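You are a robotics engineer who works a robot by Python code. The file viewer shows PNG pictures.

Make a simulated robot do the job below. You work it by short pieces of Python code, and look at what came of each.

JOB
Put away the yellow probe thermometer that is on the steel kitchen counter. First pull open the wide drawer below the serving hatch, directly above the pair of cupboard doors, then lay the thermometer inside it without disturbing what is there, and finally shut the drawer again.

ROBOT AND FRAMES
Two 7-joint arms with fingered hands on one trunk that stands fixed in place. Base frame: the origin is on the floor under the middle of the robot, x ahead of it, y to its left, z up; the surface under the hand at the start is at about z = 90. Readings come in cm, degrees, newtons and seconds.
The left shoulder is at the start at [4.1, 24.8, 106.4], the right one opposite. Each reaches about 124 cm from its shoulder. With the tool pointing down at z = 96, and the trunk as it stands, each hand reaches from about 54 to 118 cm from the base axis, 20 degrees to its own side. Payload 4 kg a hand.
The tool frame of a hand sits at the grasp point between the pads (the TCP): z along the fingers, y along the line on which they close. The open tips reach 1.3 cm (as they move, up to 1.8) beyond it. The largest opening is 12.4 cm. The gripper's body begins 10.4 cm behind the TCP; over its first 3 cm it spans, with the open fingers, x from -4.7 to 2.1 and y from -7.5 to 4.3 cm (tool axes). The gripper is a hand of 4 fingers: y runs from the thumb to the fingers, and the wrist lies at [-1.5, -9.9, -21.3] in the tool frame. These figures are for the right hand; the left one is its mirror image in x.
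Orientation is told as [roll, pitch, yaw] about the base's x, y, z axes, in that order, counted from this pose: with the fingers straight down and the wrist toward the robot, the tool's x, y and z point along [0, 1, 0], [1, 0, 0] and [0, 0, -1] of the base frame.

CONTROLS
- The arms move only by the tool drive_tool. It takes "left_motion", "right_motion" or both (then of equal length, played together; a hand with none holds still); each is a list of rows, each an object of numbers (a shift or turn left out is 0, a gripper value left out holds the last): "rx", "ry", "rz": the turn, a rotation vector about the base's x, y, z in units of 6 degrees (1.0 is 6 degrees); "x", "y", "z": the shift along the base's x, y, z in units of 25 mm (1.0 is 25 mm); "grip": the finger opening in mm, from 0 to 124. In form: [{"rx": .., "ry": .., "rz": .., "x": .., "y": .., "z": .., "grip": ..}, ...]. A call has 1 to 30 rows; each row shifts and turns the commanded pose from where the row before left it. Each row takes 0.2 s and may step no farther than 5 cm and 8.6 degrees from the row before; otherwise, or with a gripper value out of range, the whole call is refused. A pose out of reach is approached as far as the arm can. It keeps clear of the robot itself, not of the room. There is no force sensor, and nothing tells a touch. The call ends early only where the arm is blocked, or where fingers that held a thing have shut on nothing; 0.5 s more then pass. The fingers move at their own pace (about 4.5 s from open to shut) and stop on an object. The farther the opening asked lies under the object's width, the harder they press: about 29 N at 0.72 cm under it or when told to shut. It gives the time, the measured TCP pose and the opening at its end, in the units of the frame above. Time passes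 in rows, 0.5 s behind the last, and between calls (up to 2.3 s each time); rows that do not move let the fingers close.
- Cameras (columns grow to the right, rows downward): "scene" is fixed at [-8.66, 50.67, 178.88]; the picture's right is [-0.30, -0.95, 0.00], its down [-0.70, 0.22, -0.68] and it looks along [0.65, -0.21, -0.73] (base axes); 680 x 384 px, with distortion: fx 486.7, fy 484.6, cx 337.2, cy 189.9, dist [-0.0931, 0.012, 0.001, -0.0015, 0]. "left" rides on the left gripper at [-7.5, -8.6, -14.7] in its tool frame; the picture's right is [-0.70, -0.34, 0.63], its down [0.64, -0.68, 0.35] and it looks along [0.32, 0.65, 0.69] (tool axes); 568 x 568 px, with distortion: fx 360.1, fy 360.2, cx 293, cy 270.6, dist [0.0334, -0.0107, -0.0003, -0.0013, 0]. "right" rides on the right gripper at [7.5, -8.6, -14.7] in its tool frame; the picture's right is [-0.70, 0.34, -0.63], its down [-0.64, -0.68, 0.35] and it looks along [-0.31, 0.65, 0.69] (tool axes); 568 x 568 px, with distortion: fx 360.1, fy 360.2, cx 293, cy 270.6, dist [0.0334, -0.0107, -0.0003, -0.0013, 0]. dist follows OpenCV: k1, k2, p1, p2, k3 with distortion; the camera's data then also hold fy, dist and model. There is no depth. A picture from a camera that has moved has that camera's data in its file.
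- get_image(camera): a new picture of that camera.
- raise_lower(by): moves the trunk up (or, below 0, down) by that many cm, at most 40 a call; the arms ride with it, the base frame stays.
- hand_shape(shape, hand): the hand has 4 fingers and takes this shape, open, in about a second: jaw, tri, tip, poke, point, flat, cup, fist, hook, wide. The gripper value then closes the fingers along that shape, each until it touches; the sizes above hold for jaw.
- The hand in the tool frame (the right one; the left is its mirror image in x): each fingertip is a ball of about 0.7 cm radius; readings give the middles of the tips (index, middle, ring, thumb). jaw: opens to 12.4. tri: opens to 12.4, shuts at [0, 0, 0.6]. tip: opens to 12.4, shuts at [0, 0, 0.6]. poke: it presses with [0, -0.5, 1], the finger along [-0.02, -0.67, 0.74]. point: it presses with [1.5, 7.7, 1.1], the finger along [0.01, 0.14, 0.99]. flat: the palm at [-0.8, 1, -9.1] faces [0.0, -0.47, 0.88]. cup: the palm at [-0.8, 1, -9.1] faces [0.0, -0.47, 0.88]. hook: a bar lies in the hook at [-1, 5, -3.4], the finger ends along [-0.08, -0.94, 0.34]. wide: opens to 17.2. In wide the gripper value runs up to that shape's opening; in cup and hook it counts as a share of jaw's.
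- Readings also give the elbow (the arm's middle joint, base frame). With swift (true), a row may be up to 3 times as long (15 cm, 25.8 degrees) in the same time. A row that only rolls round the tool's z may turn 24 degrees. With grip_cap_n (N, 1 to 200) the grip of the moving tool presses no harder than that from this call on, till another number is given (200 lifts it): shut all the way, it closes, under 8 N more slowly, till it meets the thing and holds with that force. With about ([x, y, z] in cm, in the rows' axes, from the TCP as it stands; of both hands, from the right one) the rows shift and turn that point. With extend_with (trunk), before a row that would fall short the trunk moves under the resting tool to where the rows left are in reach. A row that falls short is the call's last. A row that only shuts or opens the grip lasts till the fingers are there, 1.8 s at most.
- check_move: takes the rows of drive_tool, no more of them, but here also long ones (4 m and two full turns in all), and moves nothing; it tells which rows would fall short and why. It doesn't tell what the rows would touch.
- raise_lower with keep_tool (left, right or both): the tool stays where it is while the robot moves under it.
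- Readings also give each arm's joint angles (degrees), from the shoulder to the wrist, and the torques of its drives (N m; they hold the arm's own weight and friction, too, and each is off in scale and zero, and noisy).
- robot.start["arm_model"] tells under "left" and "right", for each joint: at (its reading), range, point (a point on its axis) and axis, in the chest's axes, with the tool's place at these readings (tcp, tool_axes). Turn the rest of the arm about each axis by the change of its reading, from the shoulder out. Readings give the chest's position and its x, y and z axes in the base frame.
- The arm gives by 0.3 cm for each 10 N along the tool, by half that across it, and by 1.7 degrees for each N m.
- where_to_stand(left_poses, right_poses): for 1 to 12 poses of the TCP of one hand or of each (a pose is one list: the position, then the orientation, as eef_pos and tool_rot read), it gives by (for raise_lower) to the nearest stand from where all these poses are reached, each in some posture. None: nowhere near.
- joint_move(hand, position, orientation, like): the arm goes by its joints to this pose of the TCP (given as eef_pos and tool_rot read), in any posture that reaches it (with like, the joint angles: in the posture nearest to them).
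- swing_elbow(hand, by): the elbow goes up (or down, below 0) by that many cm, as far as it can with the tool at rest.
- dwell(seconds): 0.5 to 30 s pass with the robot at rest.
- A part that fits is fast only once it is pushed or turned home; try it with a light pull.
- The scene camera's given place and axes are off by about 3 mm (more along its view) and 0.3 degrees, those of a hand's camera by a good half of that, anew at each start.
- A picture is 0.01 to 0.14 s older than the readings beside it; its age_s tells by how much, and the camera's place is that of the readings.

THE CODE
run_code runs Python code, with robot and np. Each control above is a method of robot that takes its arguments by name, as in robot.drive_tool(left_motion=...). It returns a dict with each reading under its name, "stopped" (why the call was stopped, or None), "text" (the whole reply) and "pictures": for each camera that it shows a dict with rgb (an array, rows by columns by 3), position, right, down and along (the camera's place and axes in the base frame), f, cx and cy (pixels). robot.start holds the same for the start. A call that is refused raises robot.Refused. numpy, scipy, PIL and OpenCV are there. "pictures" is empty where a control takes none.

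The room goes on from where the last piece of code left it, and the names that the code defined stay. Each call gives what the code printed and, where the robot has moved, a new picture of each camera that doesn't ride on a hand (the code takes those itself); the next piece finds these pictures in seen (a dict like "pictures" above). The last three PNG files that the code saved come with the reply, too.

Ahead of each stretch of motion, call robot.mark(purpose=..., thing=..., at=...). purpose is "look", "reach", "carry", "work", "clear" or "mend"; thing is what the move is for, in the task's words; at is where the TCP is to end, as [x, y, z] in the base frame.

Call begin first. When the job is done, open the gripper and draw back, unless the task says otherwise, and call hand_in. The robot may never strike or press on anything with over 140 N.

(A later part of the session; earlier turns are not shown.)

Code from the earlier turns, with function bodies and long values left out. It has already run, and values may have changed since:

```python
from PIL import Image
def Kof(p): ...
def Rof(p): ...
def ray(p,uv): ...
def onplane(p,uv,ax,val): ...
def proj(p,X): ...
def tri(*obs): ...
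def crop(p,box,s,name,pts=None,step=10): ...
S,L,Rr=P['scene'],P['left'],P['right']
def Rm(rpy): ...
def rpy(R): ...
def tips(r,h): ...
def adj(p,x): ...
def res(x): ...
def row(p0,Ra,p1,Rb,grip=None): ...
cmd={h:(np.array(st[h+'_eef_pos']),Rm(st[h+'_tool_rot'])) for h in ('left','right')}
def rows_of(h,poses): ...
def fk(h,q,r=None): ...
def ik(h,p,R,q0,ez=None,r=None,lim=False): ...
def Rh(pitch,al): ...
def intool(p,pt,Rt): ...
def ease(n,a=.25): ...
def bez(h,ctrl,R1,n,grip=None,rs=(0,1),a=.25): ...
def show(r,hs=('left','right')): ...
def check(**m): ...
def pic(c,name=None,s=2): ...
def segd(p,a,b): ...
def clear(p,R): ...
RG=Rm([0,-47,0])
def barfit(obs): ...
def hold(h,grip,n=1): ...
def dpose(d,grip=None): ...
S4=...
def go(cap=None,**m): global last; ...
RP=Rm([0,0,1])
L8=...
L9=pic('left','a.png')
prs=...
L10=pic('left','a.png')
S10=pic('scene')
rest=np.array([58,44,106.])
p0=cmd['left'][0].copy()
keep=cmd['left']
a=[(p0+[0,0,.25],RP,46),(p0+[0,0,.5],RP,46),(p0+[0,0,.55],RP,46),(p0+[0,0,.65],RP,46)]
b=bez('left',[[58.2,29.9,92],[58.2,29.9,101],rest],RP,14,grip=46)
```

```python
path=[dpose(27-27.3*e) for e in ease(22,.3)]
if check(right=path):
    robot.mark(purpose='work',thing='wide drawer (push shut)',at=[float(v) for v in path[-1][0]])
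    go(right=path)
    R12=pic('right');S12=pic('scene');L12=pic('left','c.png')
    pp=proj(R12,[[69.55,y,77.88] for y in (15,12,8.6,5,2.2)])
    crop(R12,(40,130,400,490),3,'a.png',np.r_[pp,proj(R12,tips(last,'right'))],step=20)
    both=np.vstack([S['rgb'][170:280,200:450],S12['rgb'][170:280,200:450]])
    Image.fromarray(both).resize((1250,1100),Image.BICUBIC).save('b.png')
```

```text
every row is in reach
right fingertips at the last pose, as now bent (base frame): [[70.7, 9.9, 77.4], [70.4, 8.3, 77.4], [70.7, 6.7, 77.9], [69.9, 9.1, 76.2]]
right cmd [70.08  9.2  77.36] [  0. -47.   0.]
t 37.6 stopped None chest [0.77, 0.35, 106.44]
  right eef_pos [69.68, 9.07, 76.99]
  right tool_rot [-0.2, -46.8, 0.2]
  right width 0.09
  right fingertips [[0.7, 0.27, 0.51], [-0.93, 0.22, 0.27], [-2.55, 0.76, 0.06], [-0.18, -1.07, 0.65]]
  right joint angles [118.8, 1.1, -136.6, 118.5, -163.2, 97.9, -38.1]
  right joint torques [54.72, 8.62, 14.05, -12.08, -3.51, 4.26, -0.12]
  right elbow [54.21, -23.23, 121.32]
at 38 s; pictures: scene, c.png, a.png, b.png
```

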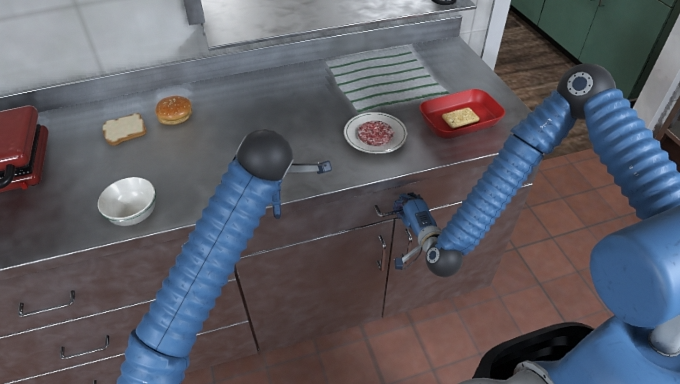

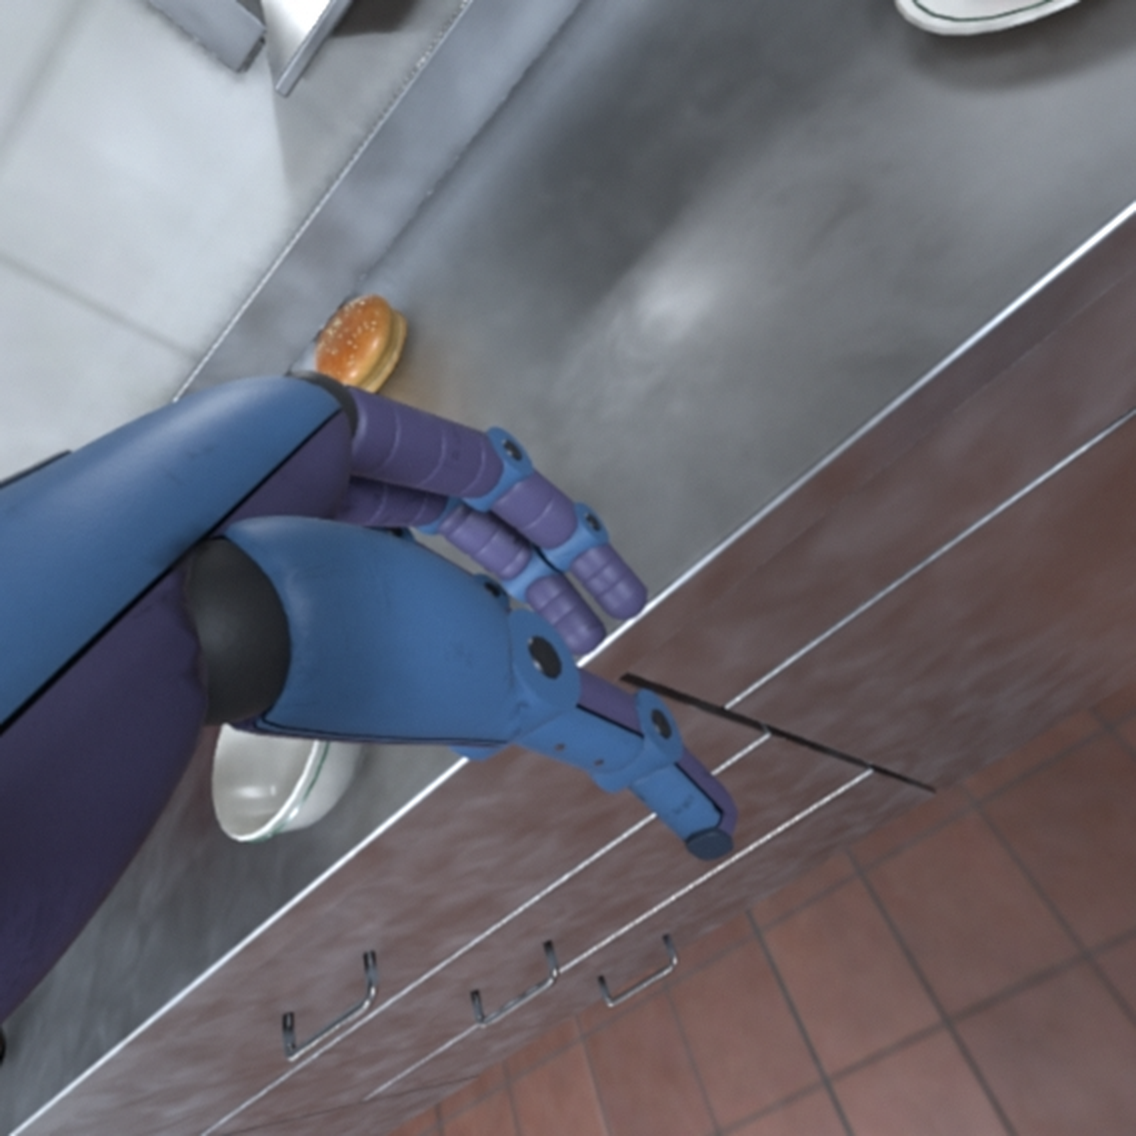

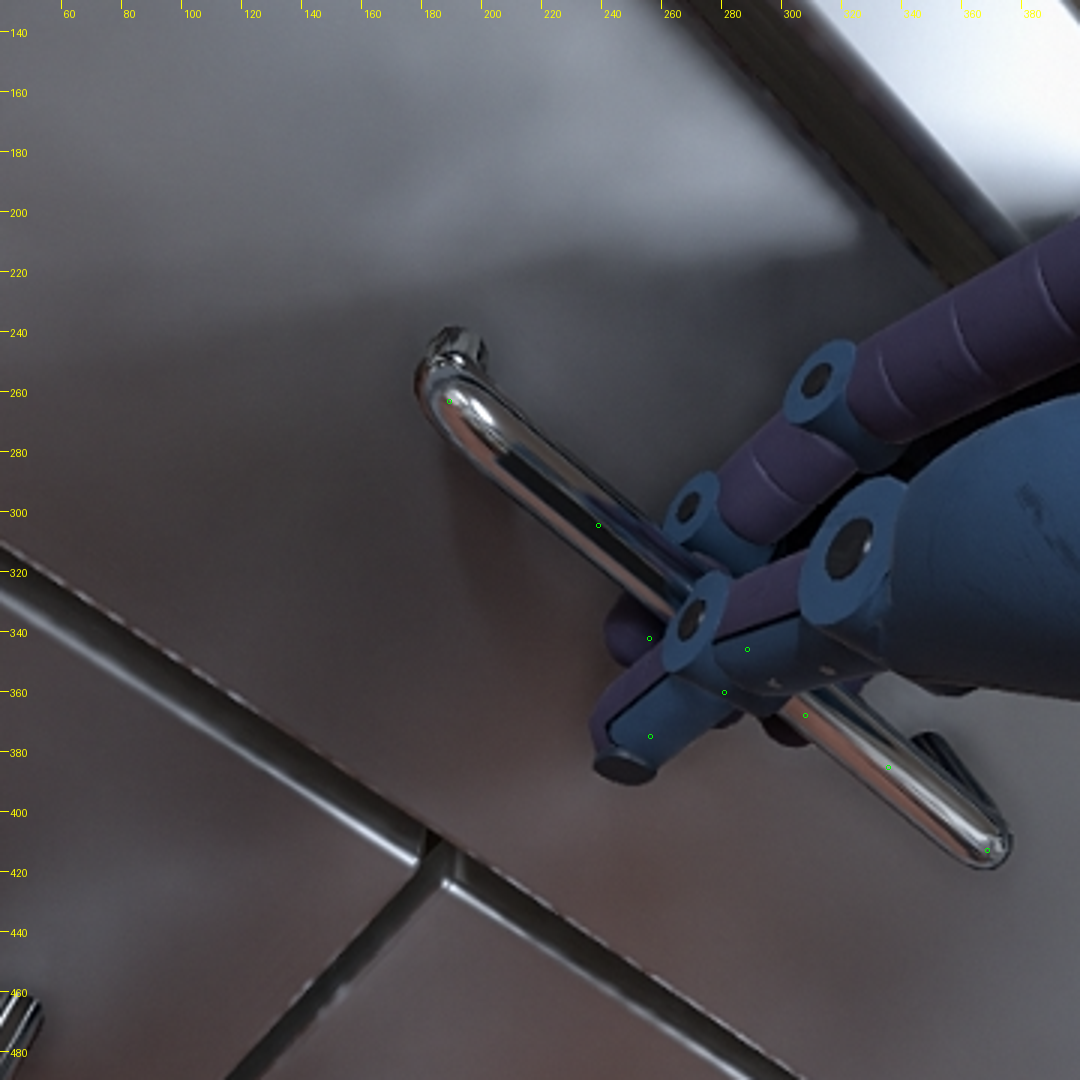

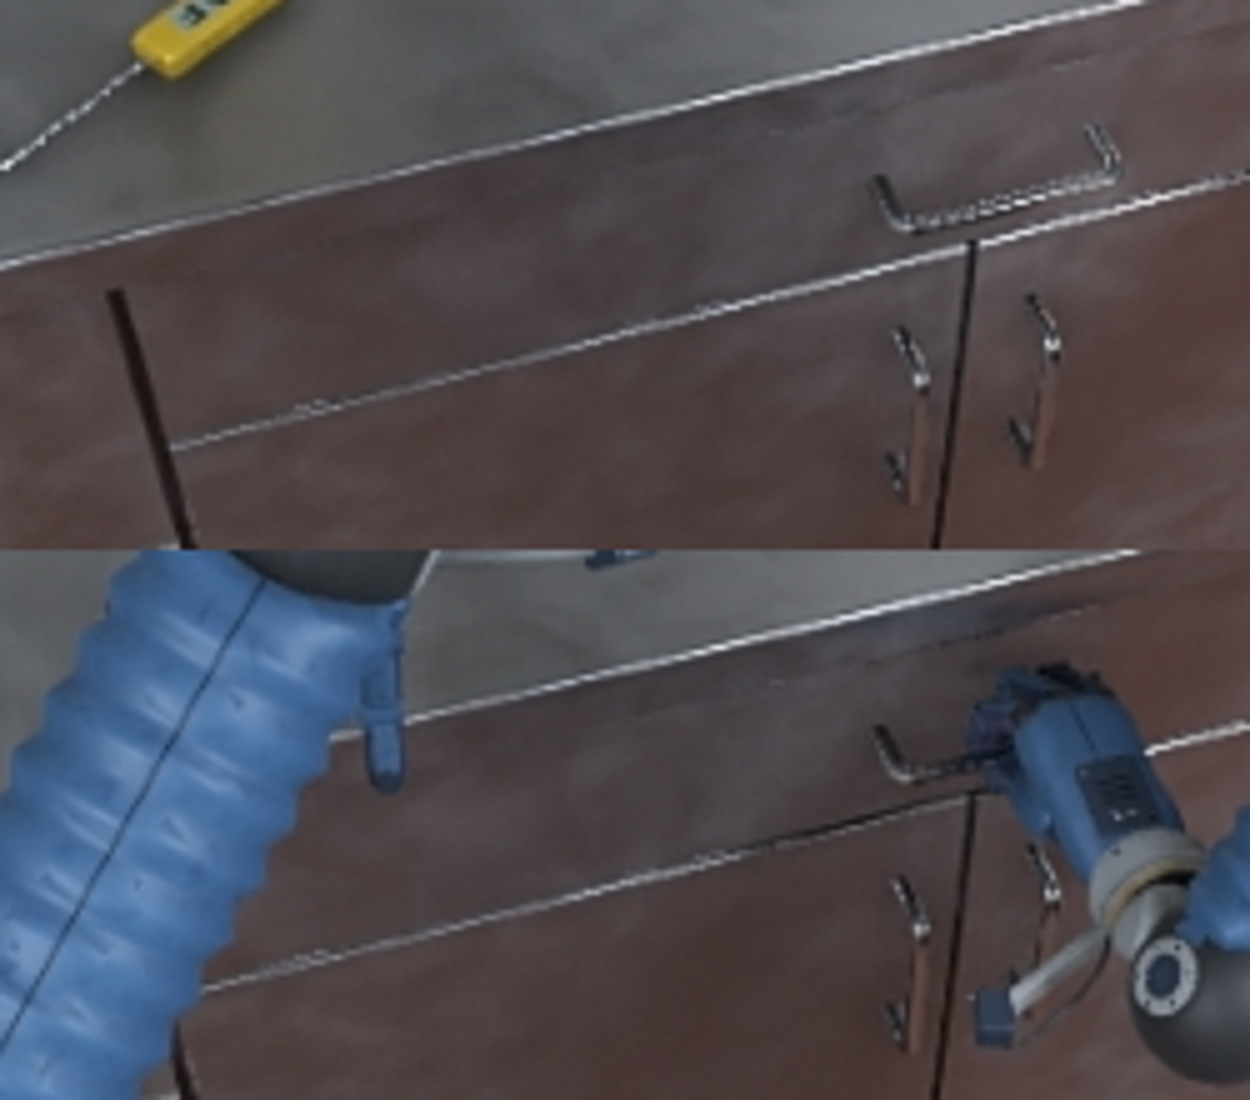

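```python
end=np.array([56,7,88.])
robot.mark(purpose='clear',thing='handle of the wide drawer',at=[float(v) for v in end])
g1=np.array([69.72,9.2,77.36]);p0=cmd['right'][0]
go(right=[((p0+g1)/2,RG,32)]+[(g1,RG,32)]*5)
if last['right_width']>2.9:
    path=bez('right',[g1+[-2.4,0,1.85],[62,9,83],end],Rm([0,-35,0]),10,rs=(.3,1),a=.35)
    path=[(p,R,32 if p[0]>66 else 60) for p,R,_ in path]
    if check(right=path): go(right=path)
S13=pic('scene','a.png');R13=pic('right','c.png')
both=np.vstack([S['rgb'][130:280,320:570],S13['rgb'][130:280,320:570]])
Image.fromarray(both).resize((1000,1200),Image.BICUBIC).save('b.png')
```

```text
right cmd [69.72  9.2  77.36] [  0. -47.   0.]
t 39.3 stopped None chest [0.75, 0.33, 106.45]
  right eef_pos [69.7, 9.08, 77.42]
  right tool_rot [0.0, -47.0, -0.2]
  right width 3.37
  right fingertips [[0.8, 2.29, 0.52], [-0.87, 2.42, 0.42], [-2.49, 2.45, 0.01], [-0.07, -2.49, 0.7]]
  right joint angles [119.0, 1.1, -136.4, 118.6, -162.9, 98.1, -38.2]
  right joint torques [40.43, 2.14, 11.71, -2.17, -1.13, 1.15, -0.3]
  right elbow [53.99, -23.02, 121.58]
every row is in reach
right fingertips at the last pose, as now bent (base frame): [[58.2, 7.8, 89.0], [58.2, 6.1, 89.0], [58.0, 4.5, 89.5], [54.3, 7.0, 86.1]]
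right cmd [56.  7. 88.] [  0. -35.   0.]
t 41.6 stopped None chest [0.56, 0.4, 106.9]
  right eef_pos [56.0, 6.88, 88.15]
  right tool_rot [0.3, -35.1, -0.1]
  right width 5.93
  right fingertips [[0.79, 3.71, 0.48], [-0.89, 3.68, 0.56], [-2.56, 3.75, -0.01], [-0.04, -3.8, 0.56]]
  right joint angles [128.0, 8.6, -122.1, 137.2, -145.2, 99.7, -43.2]
  right joint torques [34.97, 3.47, 10.38, -2.2, -1.2, 0.86, -0.27]
  right elbow [50.3, -29.78, 130.21]
at 42 s; pictures: scene, a.png, c.png, b.png
```

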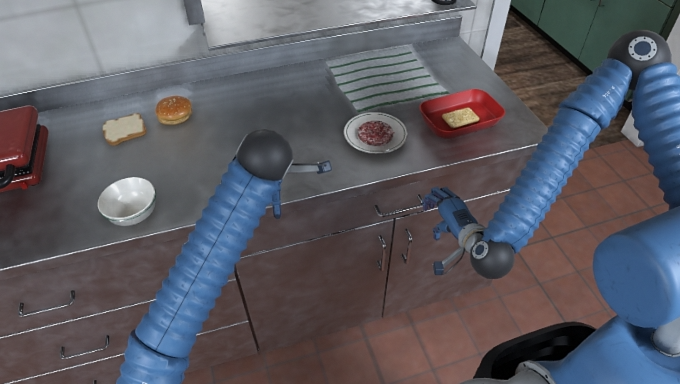

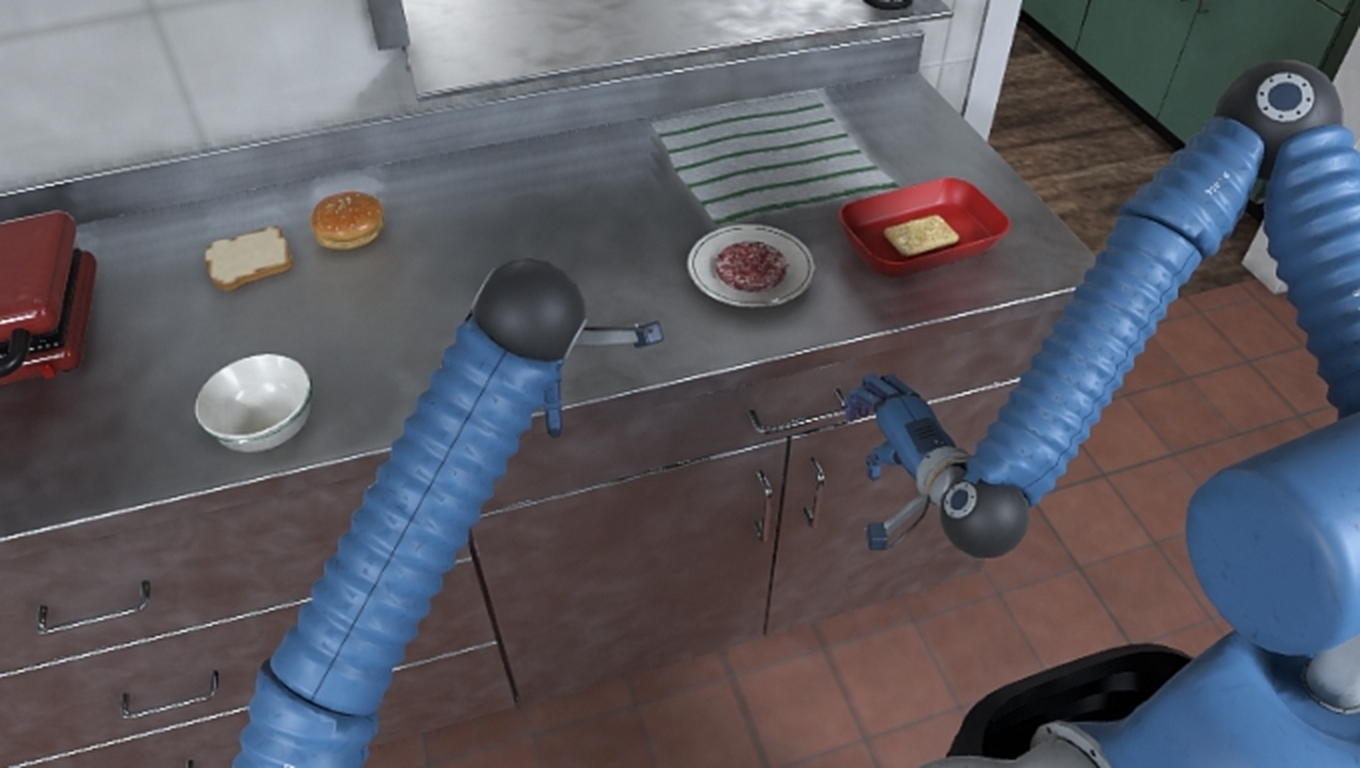

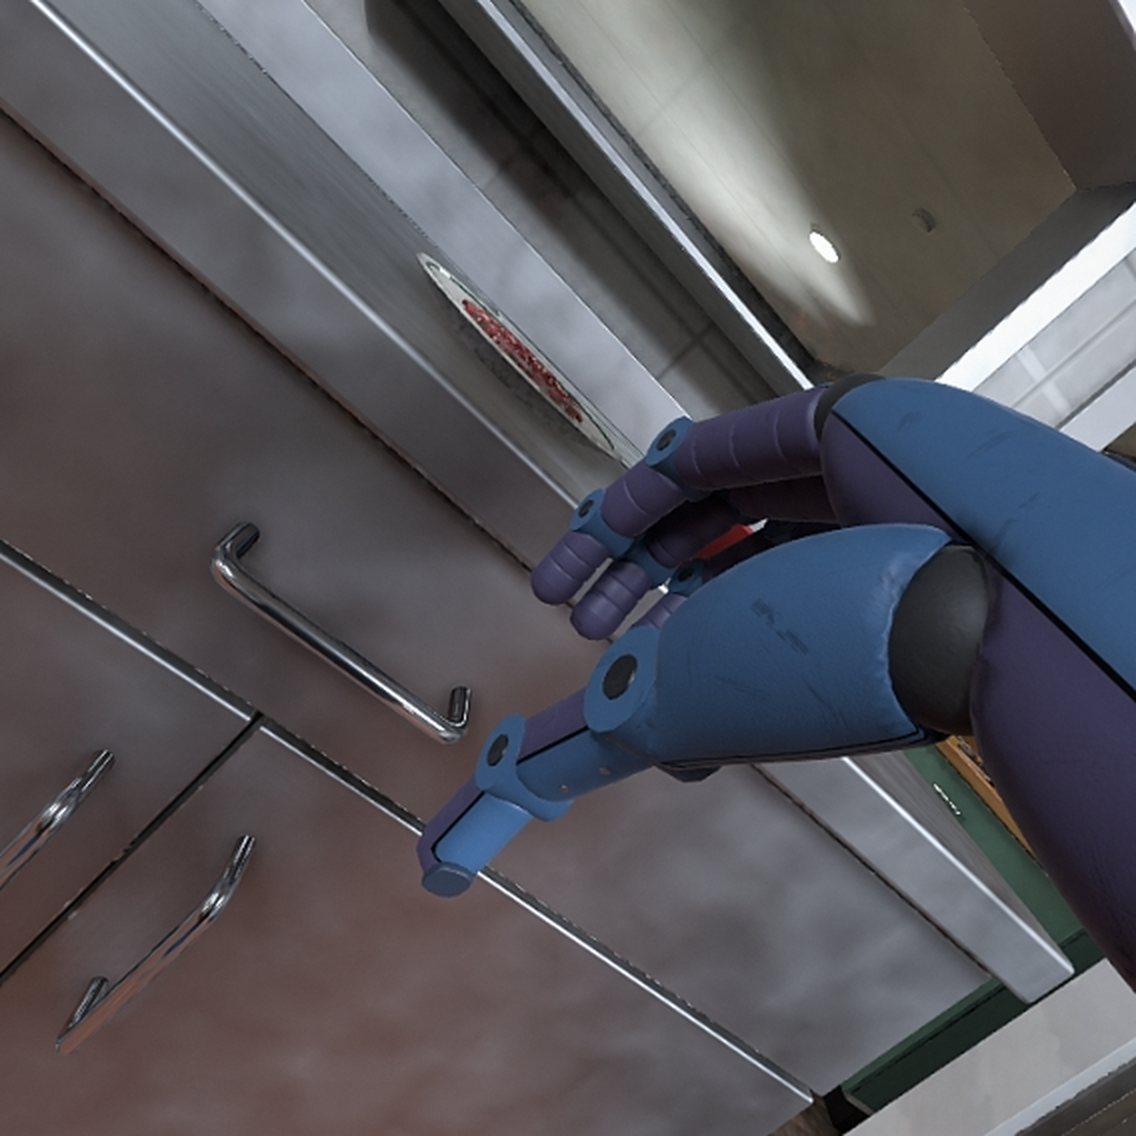

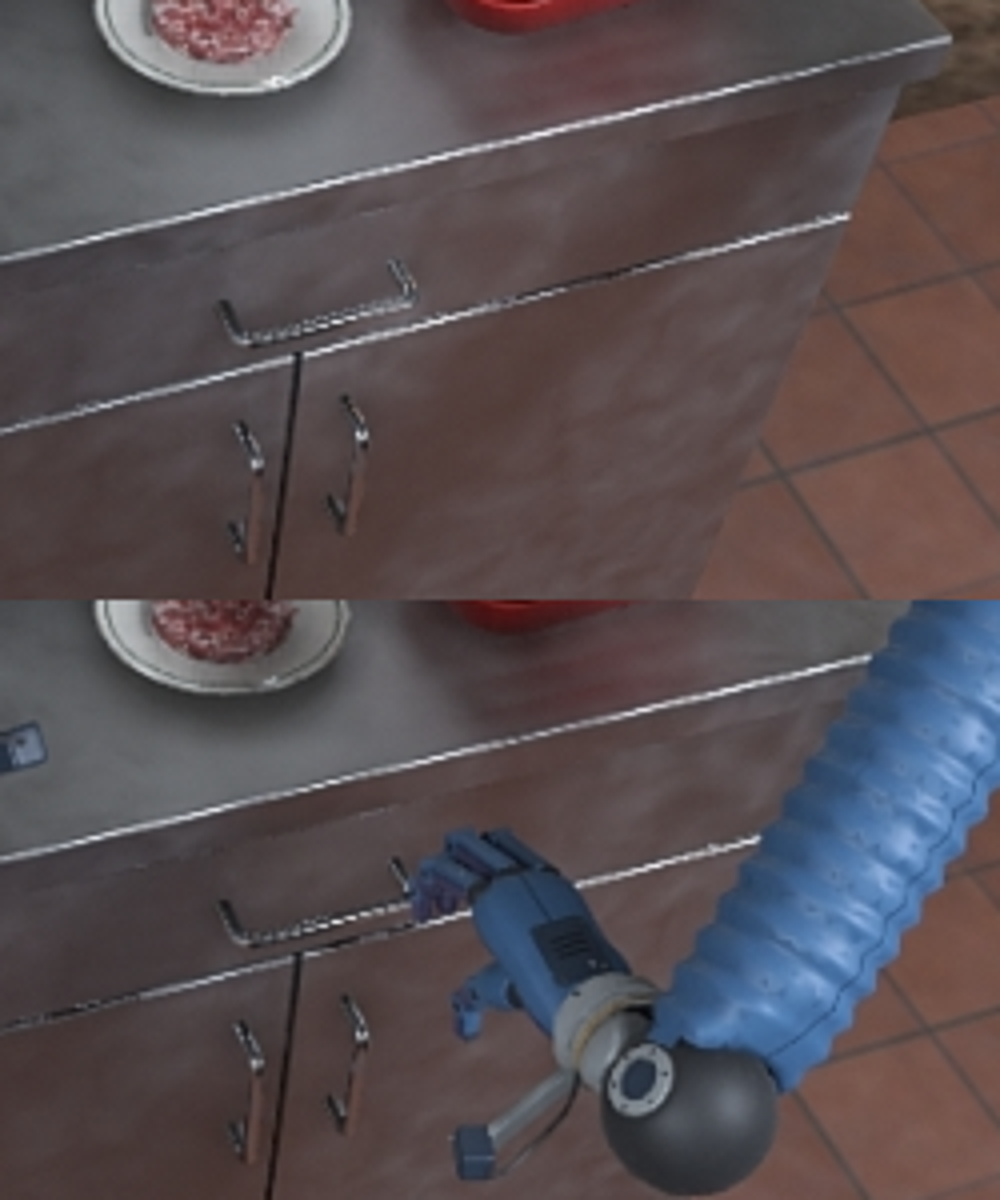

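Request:
hand_in()

```text
Handed in.
```

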